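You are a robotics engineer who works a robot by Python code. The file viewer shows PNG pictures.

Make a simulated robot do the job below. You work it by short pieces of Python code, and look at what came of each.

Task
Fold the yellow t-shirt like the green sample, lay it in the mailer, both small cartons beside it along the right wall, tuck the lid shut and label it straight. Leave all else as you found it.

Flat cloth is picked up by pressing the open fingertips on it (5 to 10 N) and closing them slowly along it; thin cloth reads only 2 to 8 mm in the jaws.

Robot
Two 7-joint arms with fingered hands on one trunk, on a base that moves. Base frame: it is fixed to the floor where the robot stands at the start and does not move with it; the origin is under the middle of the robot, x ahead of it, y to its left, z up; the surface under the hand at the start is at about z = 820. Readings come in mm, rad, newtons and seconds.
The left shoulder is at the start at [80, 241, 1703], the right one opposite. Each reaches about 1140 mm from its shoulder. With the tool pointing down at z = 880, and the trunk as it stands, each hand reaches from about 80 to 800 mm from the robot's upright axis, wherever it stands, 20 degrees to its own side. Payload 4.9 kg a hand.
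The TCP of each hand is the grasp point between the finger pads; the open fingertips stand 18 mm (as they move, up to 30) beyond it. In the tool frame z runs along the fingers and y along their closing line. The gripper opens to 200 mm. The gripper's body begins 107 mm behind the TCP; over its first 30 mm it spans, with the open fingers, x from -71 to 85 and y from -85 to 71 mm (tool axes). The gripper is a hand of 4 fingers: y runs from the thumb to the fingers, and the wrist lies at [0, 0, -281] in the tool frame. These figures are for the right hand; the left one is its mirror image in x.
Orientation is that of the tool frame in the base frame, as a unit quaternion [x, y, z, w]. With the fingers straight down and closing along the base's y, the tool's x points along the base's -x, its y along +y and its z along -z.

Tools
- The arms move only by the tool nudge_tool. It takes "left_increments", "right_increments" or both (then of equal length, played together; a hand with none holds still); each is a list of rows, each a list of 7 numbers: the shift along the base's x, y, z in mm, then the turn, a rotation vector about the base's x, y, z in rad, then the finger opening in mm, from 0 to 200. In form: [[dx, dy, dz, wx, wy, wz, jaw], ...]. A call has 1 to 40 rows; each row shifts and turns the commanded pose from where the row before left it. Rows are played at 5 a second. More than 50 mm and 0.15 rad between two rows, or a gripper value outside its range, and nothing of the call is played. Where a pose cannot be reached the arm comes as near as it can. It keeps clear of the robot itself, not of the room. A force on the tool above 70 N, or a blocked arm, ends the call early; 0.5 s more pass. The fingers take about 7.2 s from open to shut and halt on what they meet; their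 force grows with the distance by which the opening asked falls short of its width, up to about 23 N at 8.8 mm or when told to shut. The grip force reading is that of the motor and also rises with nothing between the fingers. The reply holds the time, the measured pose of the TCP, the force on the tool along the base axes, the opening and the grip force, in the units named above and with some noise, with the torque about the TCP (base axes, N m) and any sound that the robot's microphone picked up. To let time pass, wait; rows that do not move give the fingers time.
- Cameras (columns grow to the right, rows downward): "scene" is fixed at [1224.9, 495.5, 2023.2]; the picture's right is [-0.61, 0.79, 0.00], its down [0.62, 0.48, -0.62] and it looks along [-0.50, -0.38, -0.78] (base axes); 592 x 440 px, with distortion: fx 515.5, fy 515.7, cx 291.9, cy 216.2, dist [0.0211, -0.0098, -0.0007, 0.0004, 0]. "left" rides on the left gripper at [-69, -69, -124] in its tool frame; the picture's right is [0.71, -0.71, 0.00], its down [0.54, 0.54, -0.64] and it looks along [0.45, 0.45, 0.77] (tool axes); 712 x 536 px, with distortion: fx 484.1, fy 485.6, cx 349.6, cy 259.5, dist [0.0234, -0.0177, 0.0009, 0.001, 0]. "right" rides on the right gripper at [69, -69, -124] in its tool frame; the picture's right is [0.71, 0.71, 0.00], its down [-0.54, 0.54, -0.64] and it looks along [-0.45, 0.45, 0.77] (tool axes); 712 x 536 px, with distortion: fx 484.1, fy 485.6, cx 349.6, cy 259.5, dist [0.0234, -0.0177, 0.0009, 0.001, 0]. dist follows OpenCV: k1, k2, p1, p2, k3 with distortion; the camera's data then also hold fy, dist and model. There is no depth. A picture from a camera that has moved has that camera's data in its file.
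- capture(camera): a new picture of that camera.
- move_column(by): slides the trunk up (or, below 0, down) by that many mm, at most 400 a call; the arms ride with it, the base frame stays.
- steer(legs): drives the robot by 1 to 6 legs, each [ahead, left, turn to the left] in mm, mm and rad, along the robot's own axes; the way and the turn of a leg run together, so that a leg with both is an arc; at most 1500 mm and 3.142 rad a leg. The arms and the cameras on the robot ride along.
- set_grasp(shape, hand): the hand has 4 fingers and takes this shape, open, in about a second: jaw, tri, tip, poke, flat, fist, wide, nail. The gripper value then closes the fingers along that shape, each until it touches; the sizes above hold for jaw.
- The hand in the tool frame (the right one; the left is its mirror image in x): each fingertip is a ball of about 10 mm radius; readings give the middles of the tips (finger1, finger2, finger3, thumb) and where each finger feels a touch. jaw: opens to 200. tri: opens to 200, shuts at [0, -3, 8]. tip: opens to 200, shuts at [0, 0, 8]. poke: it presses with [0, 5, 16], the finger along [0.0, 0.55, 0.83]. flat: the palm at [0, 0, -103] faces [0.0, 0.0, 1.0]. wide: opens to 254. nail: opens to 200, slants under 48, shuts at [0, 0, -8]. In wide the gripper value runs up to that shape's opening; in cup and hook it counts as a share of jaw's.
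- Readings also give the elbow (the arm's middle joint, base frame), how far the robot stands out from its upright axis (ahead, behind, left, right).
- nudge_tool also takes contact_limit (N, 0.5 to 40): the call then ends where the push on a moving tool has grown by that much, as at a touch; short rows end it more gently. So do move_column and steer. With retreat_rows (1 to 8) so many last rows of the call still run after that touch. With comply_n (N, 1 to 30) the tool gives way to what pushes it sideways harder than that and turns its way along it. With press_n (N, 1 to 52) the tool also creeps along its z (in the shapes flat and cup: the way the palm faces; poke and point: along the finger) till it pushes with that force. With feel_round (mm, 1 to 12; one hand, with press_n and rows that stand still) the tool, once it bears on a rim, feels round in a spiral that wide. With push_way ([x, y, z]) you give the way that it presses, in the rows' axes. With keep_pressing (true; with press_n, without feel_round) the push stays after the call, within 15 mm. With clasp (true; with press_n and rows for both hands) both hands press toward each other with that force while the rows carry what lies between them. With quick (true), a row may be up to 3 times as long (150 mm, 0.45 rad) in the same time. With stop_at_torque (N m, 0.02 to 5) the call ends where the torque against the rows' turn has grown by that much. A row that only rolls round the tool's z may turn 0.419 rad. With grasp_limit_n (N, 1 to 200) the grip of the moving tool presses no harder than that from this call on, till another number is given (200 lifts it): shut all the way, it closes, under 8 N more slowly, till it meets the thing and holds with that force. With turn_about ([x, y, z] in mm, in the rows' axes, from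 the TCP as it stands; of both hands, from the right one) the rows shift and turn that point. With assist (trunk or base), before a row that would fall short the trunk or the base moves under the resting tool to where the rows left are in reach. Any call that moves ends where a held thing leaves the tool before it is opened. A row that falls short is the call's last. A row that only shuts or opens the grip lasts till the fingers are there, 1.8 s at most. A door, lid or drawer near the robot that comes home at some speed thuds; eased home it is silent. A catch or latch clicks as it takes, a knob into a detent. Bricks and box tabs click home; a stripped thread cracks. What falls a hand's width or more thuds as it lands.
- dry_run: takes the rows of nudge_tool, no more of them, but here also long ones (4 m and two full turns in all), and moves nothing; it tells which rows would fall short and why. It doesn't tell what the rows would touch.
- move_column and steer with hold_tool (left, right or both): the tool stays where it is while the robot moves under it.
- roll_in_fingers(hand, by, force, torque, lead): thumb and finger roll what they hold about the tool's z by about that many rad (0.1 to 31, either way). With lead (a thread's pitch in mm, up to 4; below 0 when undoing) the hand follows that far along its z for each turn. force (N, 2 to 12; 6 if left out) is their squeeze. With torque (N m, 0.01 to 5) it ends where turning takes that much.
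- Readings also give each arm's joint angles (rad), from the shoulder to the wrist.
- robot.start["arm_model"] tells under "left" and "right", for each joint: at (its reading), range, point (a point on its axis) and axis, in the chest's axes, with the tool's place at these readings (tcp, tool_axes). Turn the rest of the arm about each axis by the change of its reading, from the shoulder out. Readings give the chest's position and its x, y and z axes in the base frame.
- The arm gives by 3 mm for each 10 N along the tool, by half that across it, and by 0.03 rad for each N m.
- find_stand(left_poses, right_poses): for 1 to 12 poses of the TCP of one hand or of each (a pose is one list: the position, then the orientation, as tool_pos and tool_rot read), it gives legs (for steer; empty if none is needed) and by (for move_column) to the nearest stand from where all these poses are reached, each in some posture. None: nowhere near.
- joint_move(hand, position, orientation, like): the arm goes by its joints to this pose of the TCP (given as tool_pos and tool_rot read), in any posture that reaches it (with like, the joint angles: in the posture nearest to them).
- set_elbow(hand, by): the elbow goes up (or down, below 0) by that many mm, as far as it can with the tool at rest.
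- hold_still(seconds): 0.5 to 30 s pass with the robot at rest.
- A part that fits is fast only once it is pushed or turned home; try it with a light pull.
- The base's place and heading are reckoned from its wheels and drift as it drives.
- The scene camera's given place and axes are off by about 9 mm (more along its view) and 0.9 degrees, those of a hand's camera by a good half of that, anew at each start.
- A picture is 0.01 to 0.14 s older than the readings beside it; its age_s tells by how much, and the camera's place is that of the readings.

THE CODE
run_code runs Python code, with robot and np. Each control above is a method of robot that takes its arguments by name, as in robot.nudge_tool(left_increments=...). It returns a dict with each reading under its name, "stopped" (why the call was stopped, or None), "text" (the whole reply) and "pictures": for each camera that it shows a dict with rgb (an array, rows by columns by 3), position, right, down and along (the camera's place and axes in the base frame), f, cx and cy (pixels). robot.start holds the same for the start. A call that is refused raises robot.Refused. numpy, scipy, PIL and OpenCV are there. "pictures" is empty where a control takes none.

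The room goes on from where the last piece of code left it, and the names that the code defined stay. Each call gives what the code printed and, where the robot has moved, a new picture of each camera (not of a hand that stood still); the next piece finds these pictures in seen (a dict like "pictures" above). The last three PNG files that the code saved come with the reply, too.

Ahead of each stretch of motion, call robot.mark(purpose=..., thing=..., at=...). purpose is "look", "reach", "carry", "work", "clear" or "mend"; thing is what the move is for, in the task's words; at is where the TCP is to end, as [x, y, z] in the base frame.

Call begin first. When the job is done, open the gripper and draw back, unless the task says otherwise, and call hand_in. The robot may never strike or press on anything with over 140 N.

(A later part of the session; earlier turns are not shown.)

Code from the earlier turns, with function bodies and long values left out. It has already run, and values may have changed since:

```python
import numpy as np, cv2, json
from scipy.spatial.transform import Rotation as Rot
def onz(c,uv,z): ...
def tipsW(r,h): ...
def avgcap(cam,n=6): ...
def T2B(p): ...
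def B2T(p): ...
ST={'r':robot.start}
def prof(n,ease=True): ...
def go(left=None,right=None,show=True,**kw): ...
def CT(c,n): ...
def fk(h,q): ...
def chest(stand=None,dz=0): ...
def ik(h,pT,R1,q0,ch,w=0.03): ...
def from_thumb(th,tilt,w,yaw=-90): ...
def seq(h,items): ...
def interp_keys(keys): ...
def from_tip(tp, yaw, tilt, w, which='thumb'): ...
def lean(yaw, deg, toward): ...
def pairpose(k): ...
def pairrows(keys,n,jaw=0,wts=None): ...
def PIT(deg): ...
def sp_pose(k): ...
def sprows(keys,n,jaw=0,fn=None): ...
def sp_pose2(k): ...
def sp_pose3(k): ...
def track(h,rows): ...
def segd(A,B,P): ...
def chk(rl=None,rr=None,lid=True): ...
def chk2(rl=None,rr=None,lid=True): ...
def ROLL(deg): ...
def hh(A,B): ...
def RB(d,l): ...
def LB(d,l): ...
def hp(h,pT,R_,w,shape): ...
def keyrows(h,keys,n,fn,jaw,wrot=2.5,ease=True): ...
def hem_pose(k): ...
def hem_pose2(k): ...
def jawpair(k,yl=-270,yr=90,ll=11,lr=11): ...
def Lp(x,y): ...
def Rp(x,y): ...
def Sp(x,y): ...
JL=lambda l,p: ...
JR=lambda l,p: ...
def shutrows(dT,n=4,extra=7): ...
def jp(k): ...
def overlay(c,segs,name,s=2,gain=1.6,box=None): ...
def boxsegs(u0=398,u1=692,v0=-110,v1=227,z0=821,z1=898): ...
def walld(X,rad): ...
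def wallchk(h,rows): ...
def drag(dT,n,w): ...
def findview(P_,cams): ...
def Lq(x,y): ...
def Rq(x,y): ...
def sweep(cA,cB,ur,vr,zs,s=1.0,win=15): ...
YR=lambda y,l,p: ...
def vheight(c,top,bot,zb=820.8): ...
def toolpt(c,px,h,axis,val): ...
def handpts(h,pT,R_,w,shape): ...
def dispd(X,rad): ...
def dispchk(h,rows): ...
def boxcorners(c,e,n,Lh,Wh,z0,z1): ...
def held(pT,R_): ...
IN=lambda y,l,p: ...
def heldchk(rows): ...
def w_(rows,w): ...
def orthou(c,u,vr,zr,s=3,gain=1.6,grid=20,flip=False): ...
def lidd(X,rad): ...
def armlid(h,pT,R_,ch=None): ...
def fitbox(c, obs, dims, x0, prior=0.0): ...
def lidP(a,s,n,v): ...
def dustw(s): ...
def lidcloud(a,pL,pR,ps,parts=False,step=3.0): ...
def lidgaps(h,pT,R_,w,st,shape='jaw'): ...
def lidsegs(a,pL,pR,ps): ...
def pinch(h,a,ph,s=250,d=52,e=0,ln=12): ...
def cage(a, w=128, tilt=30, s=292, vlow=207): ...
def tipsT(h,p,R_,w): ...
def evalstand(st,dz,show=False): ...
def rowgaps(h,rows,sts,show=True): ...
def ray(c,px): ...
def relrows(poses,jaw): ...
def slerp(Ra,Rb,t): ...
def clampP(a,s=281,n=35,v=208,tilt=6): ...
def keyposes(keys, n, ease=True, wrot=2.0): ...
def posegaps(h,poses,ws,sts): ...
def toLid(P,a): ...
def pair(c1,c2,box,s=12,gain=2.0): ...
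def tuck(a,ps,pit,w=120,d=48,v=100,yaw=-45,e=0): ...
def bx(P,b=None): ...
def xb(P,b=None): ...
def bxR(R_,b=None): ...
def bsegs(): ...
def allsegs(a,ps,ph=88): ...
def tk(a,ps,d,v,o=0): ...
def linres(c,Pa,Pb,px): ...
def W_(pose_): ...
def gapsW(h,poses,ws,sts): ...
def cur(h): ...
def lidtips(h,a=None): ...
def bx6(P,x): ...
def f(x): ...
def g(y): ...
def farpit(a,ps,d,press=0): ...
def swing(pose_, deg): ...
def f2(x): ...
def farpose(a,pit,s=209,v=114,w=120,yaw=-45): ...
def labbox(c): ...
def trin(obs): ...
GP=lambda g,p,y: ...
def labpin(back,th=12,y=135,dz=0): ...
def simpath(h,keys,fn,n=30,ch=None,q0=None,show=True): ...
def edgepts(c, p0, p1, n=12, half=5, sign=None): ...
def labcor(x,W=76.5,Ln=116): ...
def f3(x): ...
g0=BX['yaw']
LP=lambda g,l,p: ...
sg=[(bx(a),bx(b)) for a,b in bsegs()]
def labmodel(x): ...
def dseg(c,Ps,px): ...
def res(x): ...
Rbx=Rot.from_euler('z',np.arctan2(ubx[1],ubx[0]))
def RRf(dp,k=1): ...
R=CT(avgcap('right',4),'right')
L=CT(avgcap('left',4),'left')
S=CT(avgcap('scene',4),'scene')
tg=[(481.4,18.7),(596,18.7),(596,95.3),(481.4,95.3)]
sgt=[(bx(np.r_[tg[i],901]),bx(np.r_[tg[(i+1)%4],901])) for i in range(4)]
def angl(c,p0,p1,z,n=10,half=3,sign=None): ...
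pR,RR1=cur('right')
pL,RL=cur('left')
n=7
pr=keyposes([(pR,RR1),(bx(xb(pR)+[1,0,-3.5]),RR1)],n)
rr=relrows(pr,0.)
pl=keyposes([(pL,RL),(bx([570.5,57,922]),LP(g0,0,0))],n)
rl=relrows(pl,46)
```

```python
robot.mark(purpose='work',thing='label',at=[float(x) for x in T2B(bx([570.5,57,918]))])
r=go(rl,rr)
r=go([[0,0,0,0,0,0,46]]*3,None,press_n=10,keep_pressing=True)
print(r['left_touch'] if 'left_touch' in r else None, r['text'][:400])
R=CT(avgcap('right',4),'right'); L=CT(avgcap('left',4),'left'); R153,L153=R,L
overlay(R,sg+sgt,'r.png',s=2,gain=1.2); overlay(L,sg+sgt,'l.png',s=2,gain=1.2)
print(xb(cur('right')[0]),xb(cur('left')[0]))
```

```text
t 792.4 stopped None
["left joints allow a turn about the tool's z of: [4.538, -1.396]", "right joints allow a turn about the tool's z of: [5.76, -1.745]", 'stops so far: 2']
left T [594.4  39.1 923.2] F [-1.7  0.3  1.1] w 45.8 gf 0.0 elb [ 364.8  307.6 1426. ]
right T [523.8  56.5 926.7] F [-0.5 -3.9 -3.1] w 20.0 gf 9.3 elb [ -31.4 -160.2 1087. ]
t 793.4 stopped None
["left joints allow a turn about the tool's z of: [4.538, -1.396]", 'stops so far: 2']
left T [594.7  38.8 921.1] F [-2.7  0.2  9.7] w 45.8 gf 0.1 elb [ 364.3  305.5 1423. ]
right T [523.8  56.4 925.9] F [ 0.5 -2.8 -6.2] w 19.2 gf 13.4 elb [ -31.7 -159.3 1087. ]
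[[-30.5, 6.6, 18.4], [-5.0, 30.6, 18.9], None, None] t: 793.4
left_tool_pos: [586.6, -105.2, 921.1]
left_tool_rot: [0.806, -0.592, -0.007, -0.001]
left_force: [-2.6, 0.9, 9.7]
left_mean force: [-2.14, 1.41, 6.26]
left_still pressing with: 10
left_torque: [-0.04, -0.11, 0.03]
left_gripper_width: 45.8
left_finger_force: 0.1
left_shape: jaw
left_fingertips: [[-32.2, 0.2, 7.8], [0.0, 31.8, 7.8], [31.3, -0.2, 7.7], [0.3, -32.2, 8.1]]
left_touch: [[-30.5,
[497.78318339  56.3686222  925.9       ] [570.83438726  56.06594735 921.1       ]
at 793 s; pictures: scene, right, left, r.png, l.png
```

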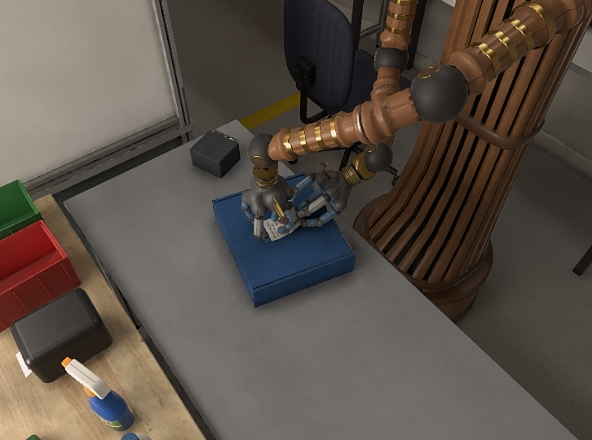

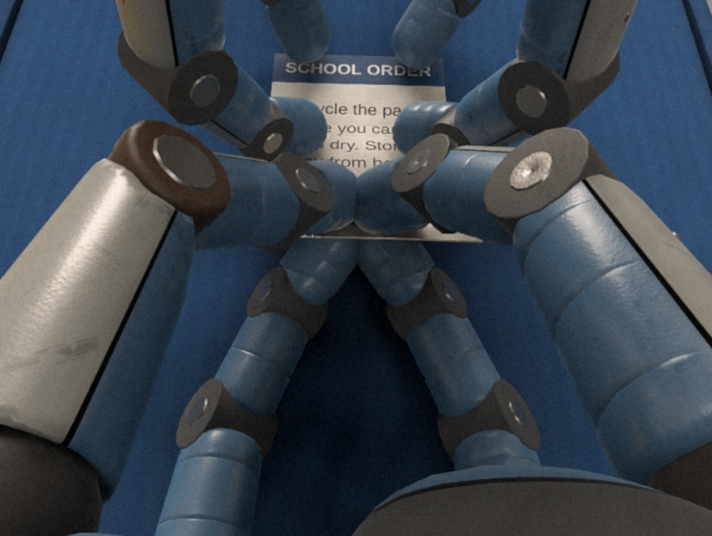

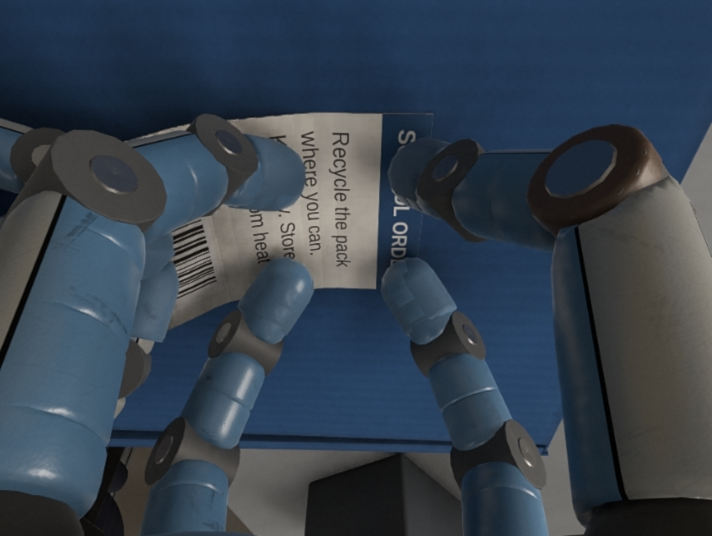

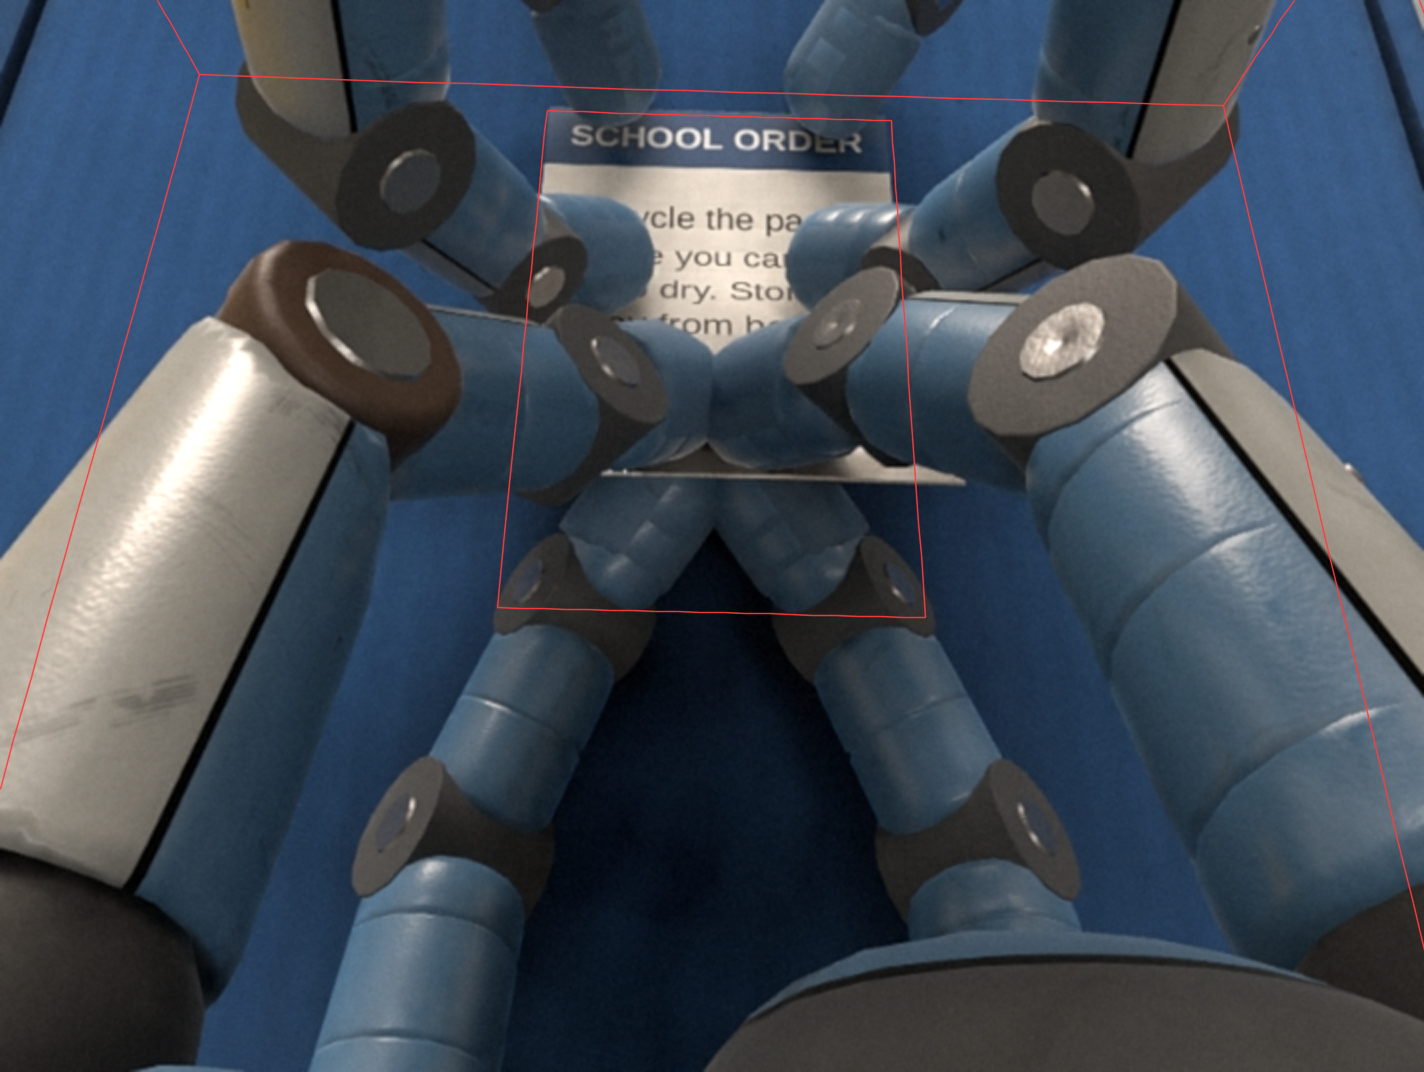

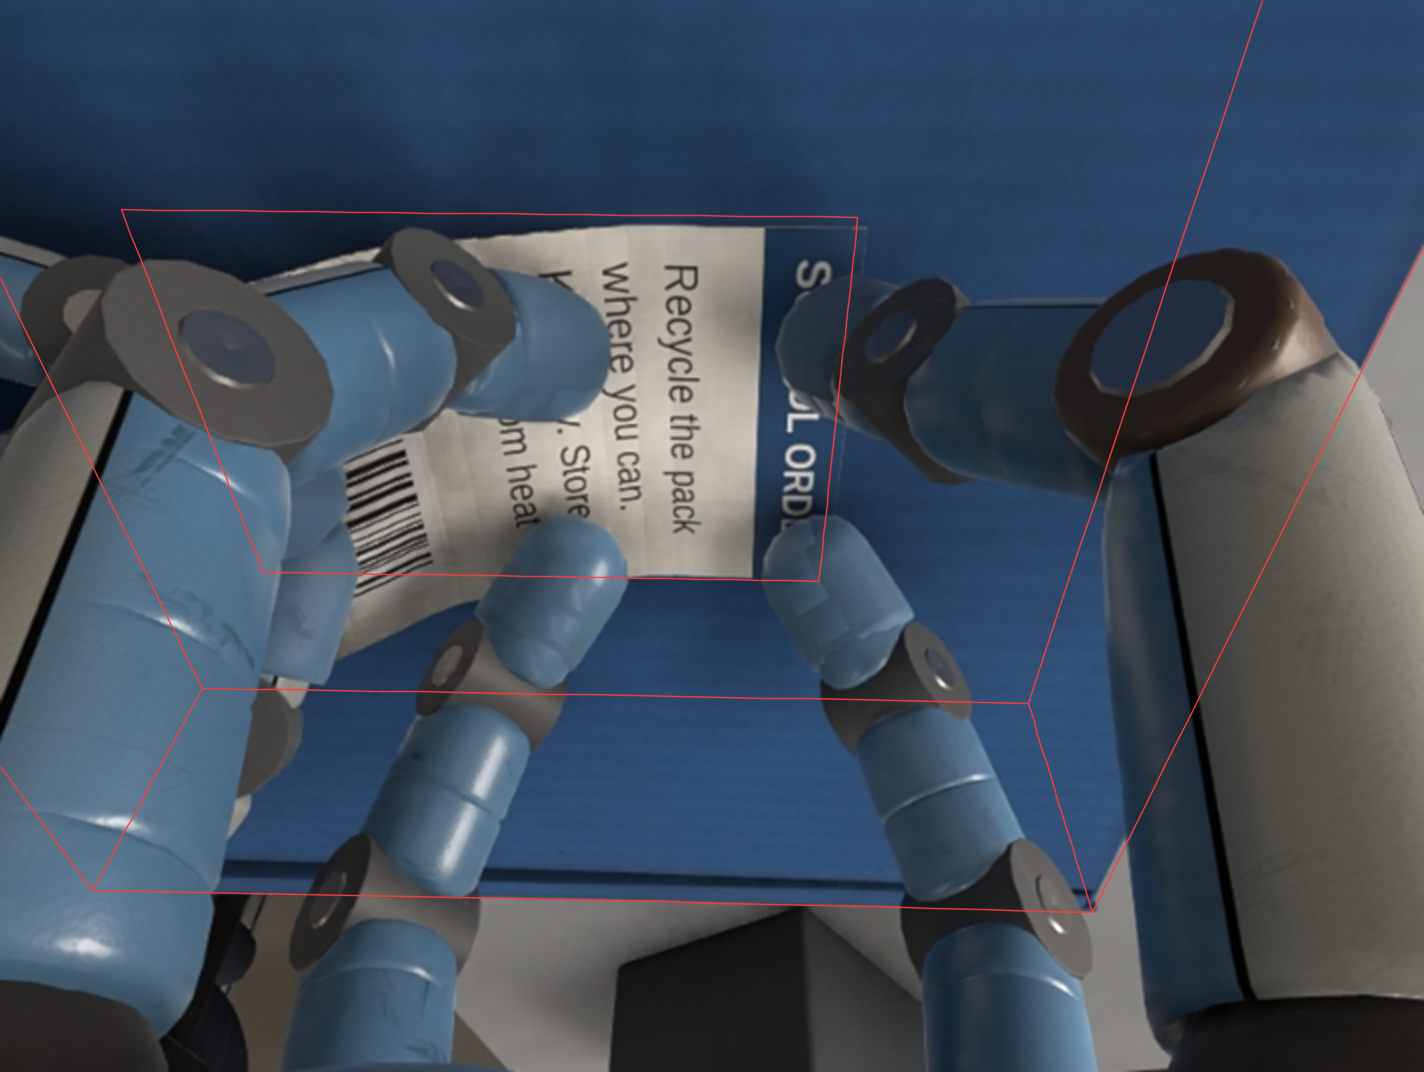

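```python
pR,RR1=cur('right'); q=xb(pR)
def RRg(dp): return Rbx*Rot.from_euler('y',dp,degrees=True)*Rbx.inv()*RR1
P1=[(pR,RR1),(bx(q+[0.5,0,.5]),RR1),(bx(q+[.5,0,2]),RR1),(bx(q+[0,0,4.5]),RR1),(bx(q+[-3,0,7]),RR1),(bx(q+[-9,0,9]),RRg(.5))]
js=[10,16,22,26,26]
P2=keyposes([P1[-1],(bx([460,q[1],936]),RRg(4)),(bx([425,q[1],935]),RRg(9)),(bx([413,q[1],931]),RRg(10))],8,wrot=1.0,ease=False)
pr=P1+P2[1:]; rr=relrows(pr,js+[26]*8)
for (p_,R_),w in zip(pr[1:],js+[26]*8):
    X,rad=handpts('right',p_,R_,w,'jaw'); print(xb(p_).round(1),round((X[:,2]-rad).min(),1))
print(chk2(None,rr,lid=False))
# end of wipe
a=handpts('left',bx([506,57,918]),LP(g0,0,0),46,'jaw'); b=handpts('right',bx([413,q[1],926]),RRg(10),26,'jaw')
print((np.linalg.norm(a[0][:,None]-b[0][None],axis=2)-a[1][:,None]-b[1][None]).min())
print(xb(tipsT('right',*pr[-1],26)).round(1))
print(robot.dry_run(right_increments=rr)['text'])
```

```text
[498.3  56.4 926.4] 900.5
[498.3  56.4 927.9] 899.8
[497.8  56.4 930.4] 900.1
[494.8  56.4 932.9] 901.1
[488.8  56.4 934.9] 903.3
[479.2  56.4 935.5] 904.3
[469.7  56.4 935.9] 905.1
[460.1  56.4 936. ] 905.8
[450.5  56.4 935.9] 906.2
[440.9  56.4 935.7] 906.6
[431.4  56.4 935.4] 906.8
[422.1  56.4 934.5] 906.4
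[413.   56.4 931. ] 902.9
right n 13 elbow v -208 -152 end [ -16. -208. 1090.] lid 321 err 0.0 step 10 0.026
hand-hand 9 at 2 hand-lid {'left': 25, 'right': 141} lowest {'left': 903, 'right': 900}
True
18.769811847236866
[[429.6  40.6 939.3]
 [409.7  39.7 913.6]
 [409.1  72.2 912.9]
 [429.   73.1 938.6]]
every row is in reach
right fingertips at the last pose, as now bent (base frame): [[451.0, -40.0, 936.0], [441.0, -38.0, 922.0], [449.0, -23.0, 923.0], [458.0, -28.0, 936.0]]
at 793 s; pictures: scene
```

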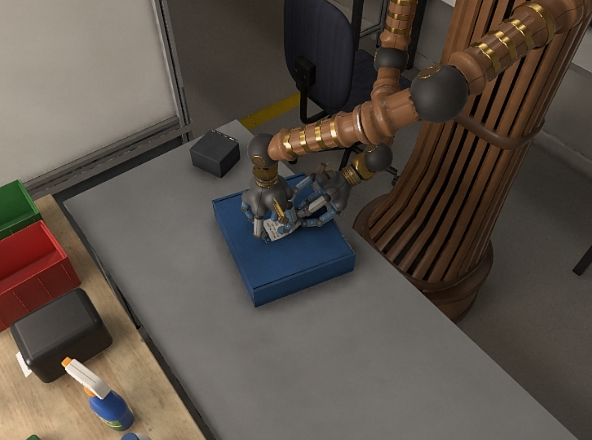

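```python
robot.mark(purpose='clear',thing='label',at=[float(x) for x in T2B(pr[-1][0])])
r=go(None,rr)
print(r.get('left_touch'), r.get('right_touch'), r.get('left_still pressing with'))
R=CT(avgcap('right',4),'right'); L=CT(avgcap('left',4),'left'); R154,L154=R,L
overlay(R,sg+sgt,'r.png',s=2,gain=1.2); overlay(L,sg+sgt,'l.png',s=2,gain=1.2)
print(xb(cur('right')[0]),xb(cur('left')[0]))
```

```text
t 797.6 stopped None
["right joints allow a turn about the tool's z of: [5.76, -1.745]", 'stops so far: 2']
left T [594.5  38.  918.5] F [-2.4 -0.4  9.8] w 45.5 gf 0.1 elb [ 364.   306.4 1422. ]
right T [441.   77.  931.6] F [ 0.3 -3.6 -2. ] w 26.0 gf 0.0 elb [ -15.1 -209.8 1090. ]
[None, [4.9, 29.6, 19.1], [30.3, -3.0, 19.1], [5.2, -33.5, 19.1]] None 10
[412.46002429  56.76676999 931.6       ] [570.82960174  55.24134011 918.5       ]
at 798 s; pictures: scene, right, r.png, l.png
```

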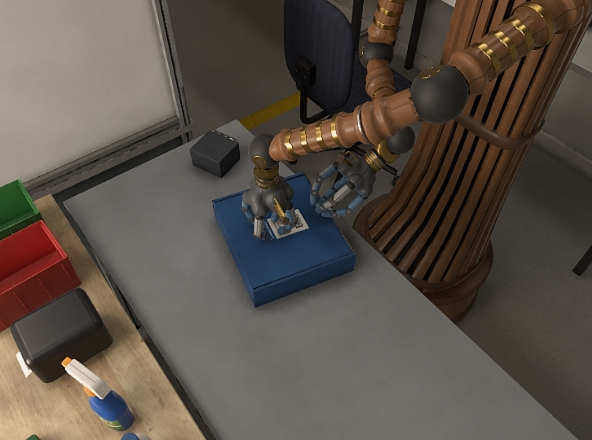

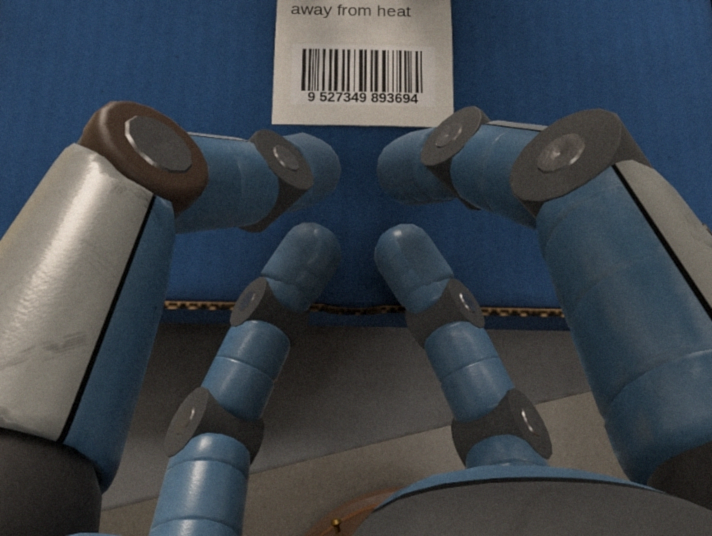

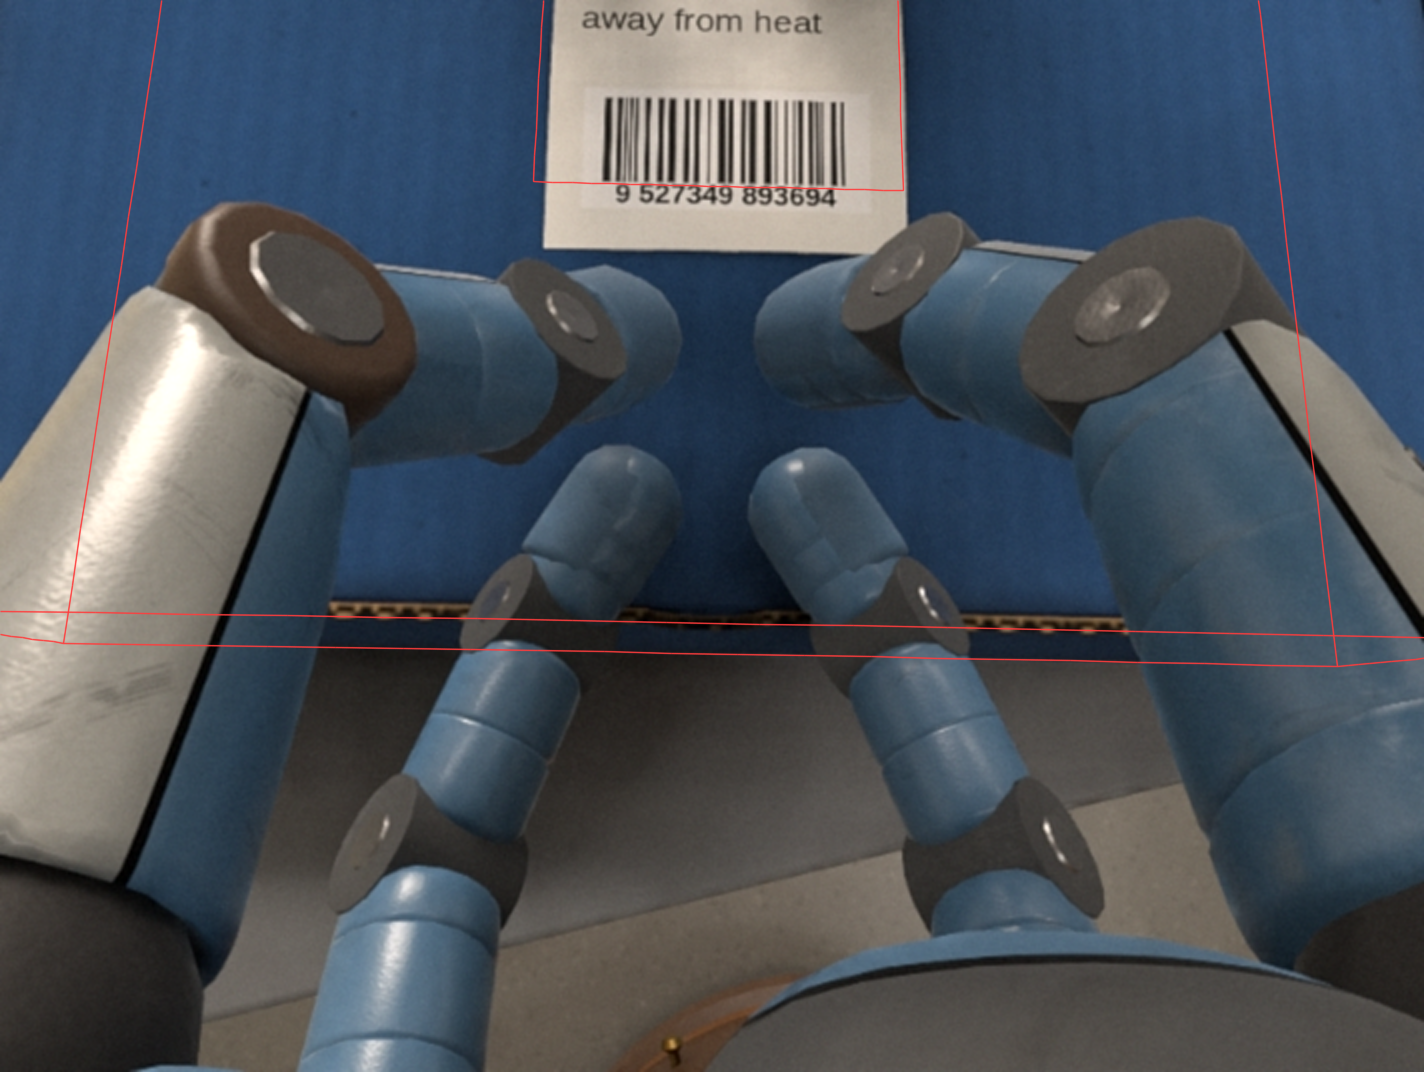

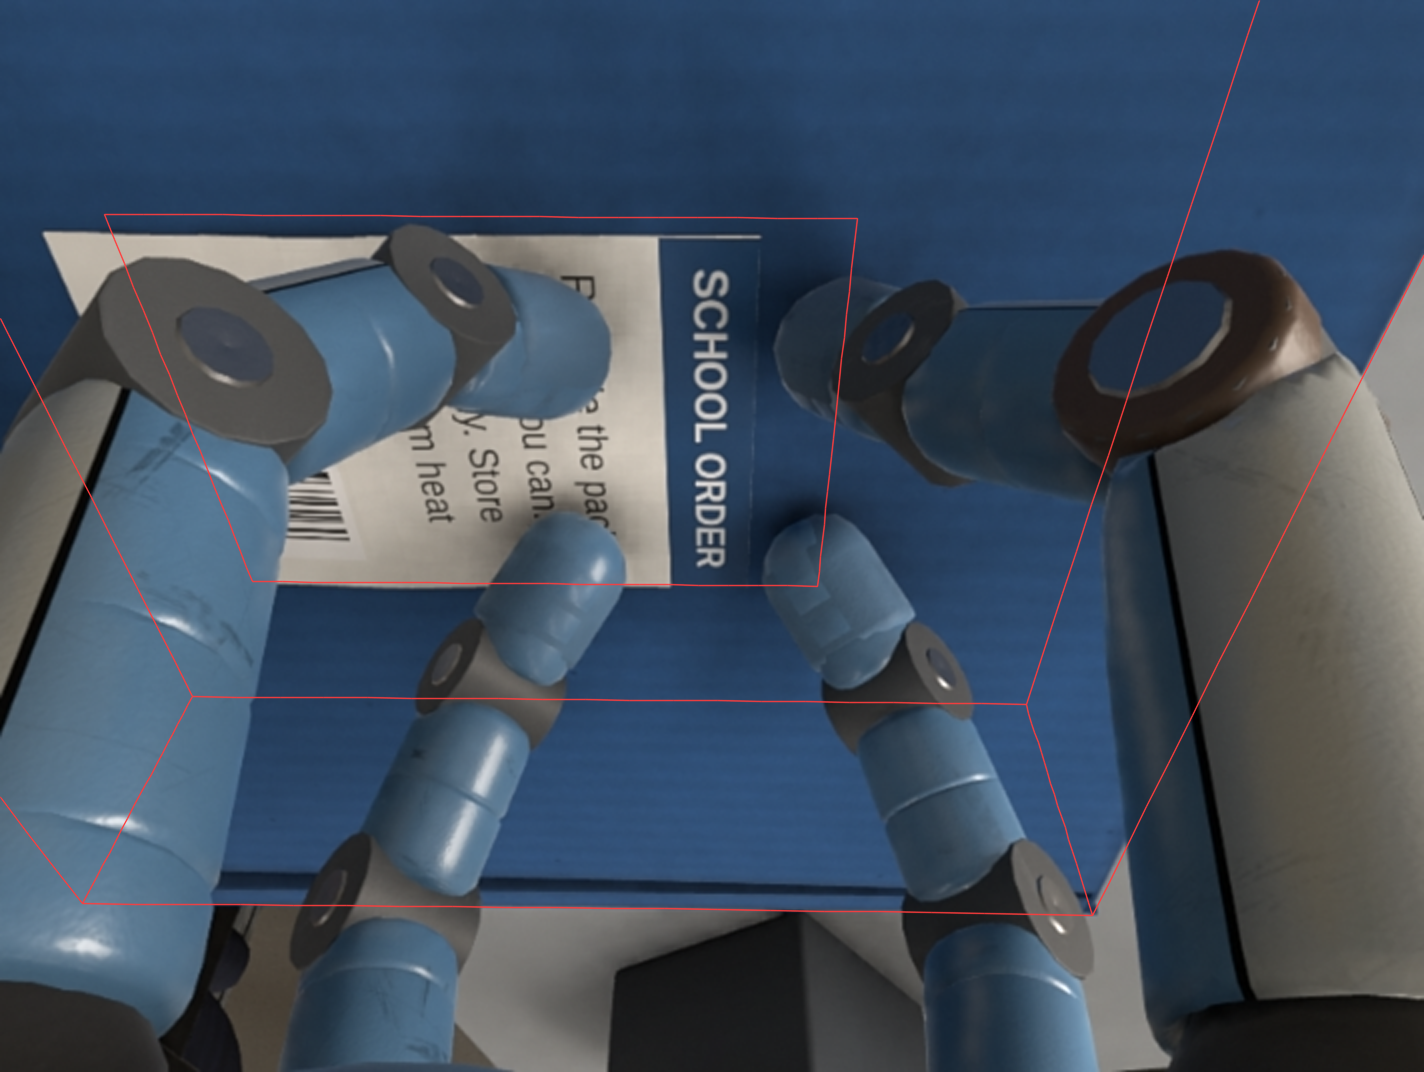

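```python
print('L left edge',angl(L,(30,116.5),(185,117.5),900.5),angl(L,(225,118),(325,118.8),900.5))
print('L header',angl(L,(329.6,124),(335.2,288),900.5))
print('L right gap',angl(L,(260,444.5),(410,446.5),899,half=4,sign=1))
print('R near edge',angl(R,(278,123.8),(420,126.5),900),'left',angl(R,(276.5,4),(272,118),900),'right',angl(R,(451,4),(453.2,104),900))
print('R lid front',angl(R,(168,300.5),(228,301.5),899),angl(R,(490,307.5),(558,309),899))
print(xb(onz(L,[(22,115.8),(380.5,118.5),(375,293)],900.5)).round(1), xb(onz(R,[(271.5,123.5)],900)).round(1))
print(xb(B2T(tipsW(ST['r'],'left')[0])),[xb(B2T(t)).round(1) for t in tipsW(ST['r'],'left')])
```

```text
L left edge (np.float64(-0.65), array([497.2,  91.8]), np.float64(0.15)) (np.float64(0.2), array([549.1,  92.2]), np.float64(0.03))
L header (np.float64(0.35), array([566. ,  57.9]), np.float64(0.03))
L right gap (np.float64(-0.02), array([ 563.8, -102.9]), np.float64(0.09))
R near edge (np.float64(0.38), array([467.4,  60.8]), np.float64(0.06)) left (np.float64(0.46), array([496.,  93.]), np.float64(0.07)) right (np.float64(-0.16), array([501.3,  17.7]), np.float64(0.11))
R lid front (np.float64(0.97), array([393.8, 116.7]), np.float64(0.39)) (np.float64(-0.02), array([393.9,  -7.2]), np.float64(0.05))
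[[470.8  92.1 900.5]
 [581.8  91.9 900.5]
 [582.5  17.8 900.5]] [[467.3  92.5 900. ]]
[547.89589096  77.95488033 910.8       ] [array([547.9,  78. , 910.8]), array([548.3,  32.8, 910.6]), array([593.1,  33.3, 910.7]), array([593.6,  78.4, 910.8])]
at 798 s; pictures: none, as the robot has not moved
```

```python
robot.mark(purpose='work',thing='mailer',at=[float(x) for x in T2B(bx([409.5,57,927]))])
d=lambda du,dv=0,dz=0: list(T2B(bx([du,dv,dz]))-T2B(bx([0.,0,0])))
r=go(None,[d(-3,0,-2)+[0,0,0,26],[0,0,0,0,0,0,26],[0,0,0,0,0,0,26]],press_n=8,push_way=[0,0,-1],keep_pressing=True)
print(r.get('left_touch'), r.get('right_touch'), r.get('left_still pressing with'), r.get('right_still pressing with'))
robot.mark(purpose='work',thing='label',at=[float(x) for x in T2B(bx([497,55,918]))])
r=go([d(-x)+[0,0,0,46] for x in (1,3,5,5,3)],None,press_n=13,keep_pressing=True)
print(r.get('left_touch'), r.get('right_touch'), r.get('left_still pressing with'), r.get('right_still pressing with'))
R=CT(avgcap('right',4),'right'); L=CT(avgcap('left',4),'left'); R155,L155=R,L
tg=[(468,18),(582,18),(582,92.3),(468,92.3)]
sgt=[(bx(np.r_[tg[i],900.5]),bx(np.r_[tg[(i+1)%4],900.5])) for i in range(4)]
overlay(R,sg+sgt,'r.png',s=2,gain=1.2); overlay(L,sg+sgt,'l.png',s=2,gain=1.2)
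print(xb(cur('right')[0]),xb(cur('left')[0]))
```

```text
t 798.7 stopped None
["right joints allow a turn about the tool's z of: [5.76, -1.745]", 'stops so far: 2']
left T [594.5  38.  918.1] F [-1.6 -1.6  9.8] w 46.8 gf 0.0 elb [ 364.   306.4 1421. ]
right T [437.6  78.2 924.1] F [-1.4 -4.3  5.5] w 25.5 gf 0.0 elb [ -14.6 -211.7 1091. ]
[[-30.1, -5.3, 19.2], None, [30.1, -3.6, 18.8], [5.1, -34.7, 18.5]] [None, [-1.4, 44.5, 0.3], [-40.3, 2.6, -0.2], None] 10 8
t 800.2 stopped None
["left joints allow a turn about the tool's z of: [4.538, -1.396]", 'stops so far: 2']
left T [583.1  40.4 918.6] F [ 8.  -2.4 10.4] w 45.8 gf 0.0 elb [ 366.   319.3 1429. ]
right T [438.3  77.3 925.7] F [-1.7 -2.7 11.6] w 25.5 gf 0.0 elb [ -13.4 -212.4 1091. ]
[None, [1.8, 30.8, 19.5], [32.8, 1.9, 19.8], [-3.0, -35.9, 19.3]] [None, [-5.4, 42.0, 1.9], [-42.3, 4.9, 1.3], None] 13 8
[409.76581293  56.41859599 925.7       ] [559.18555427  54.87234359 918.6       ]
at 800 s; pictures: scene, right, left, r.png, l.png
```

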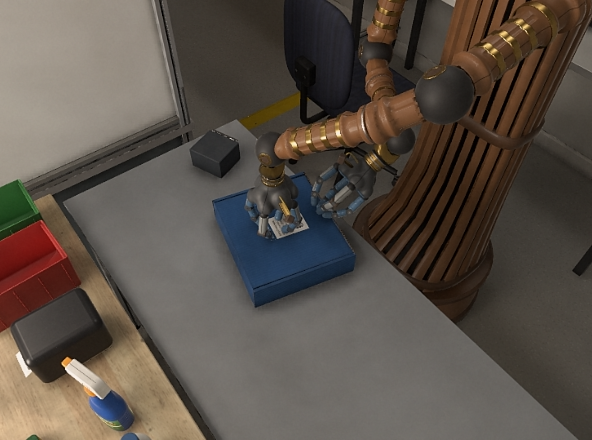

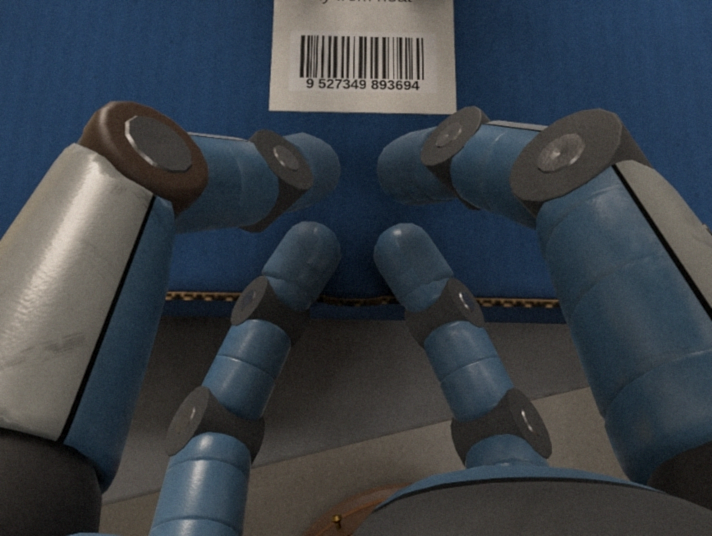

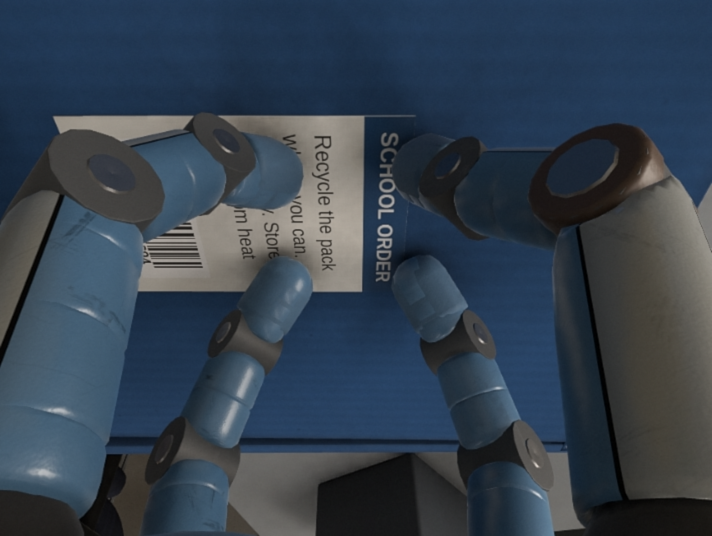

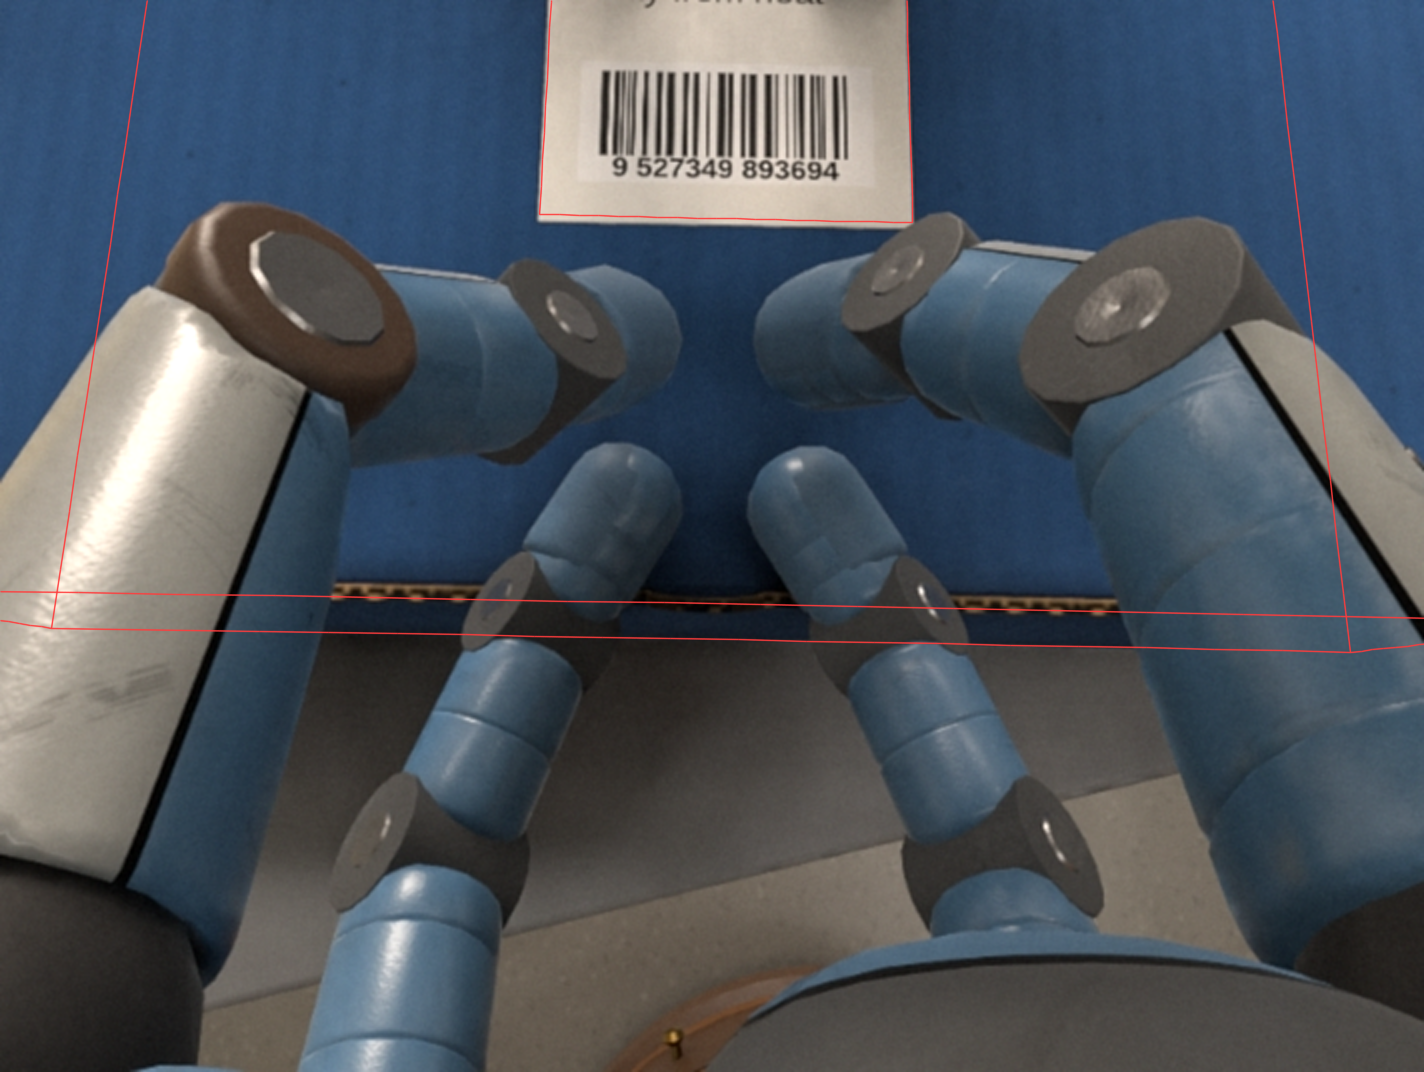

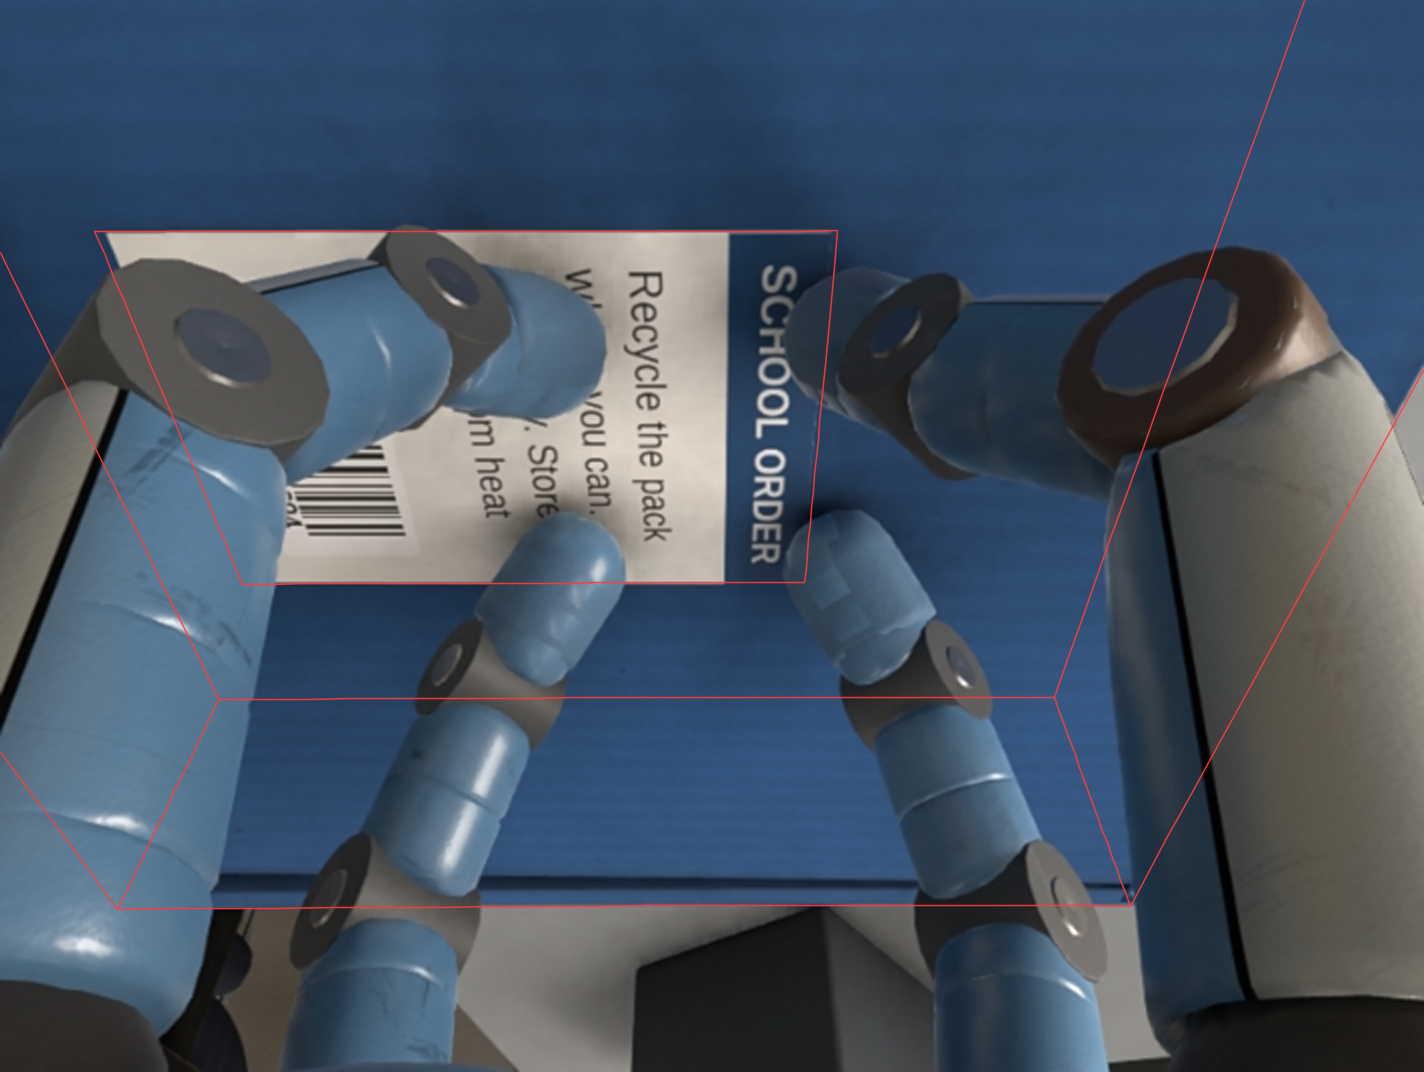

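```python
steps=np.diff(prof(13,True))*62; print(steps.round(1))
r=go([d(-x)+[0,0,0,46] for x in steps],None,press_n=13)
print(r.get('left_touch'), r.get('right_touch'), r.get('left_still pressing with'), r.get('right_still pressing with'))
R=CT(avgcap('right',4),'right'); L=CT(avgcap('left',4),'left'); R156,L156=R,L
overlay(R,sg+sgt,'r.png',s=2,gain=1.2); overlay(L,sg+sgt,'l.png',s=2,gain=1.2)
print(xb(cur('right')[0]),xb(cur('left')[0]),[xb(B2T(t)).round(1) for t in tipsW(ST['r'],'left')])
```

```text
[2.4 4.3 5.4 5.4 5.4 5.4 5.4 5.4 5.4 5.4 5.4 4.3 2.4]
t 803.3 stopped None
["left joints allow a turn about the tool's z of: [4.712, -1.222]", 'stops so far: 2']
left T [523.7  54.6 918.4] F [10.5 -4.8 12.5] w 46.8 gf 0.0 elb [ 368.3  355.9 1450. ]
right T [437.1  79.3 924.5] F [-2.6  0.4  8.3] w 25.5 gf 0.1 elb [ -12.9 -214.4 1091. ]
[None, [-4.6, 30.1, 19.7], [33.6, 2.8, 19.1], [-3.0, -35.2, 18.7]] [None, [-5.6, 28.5, 14.0], [-29.9, 4.1, 13.5], None] None 8
[408.12616948  58.0773815  924.5       ] [498.11245275  54.59617145 918.4       ] [array([474.7,  77.1, 909.5]), array([475.7,  32. , 909.9]), array([524.5,  31.9, 910. ]), array([521.9,  78.3, 910.9])]
at 803 s; pictures: scene, left, r.png, l.png
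```

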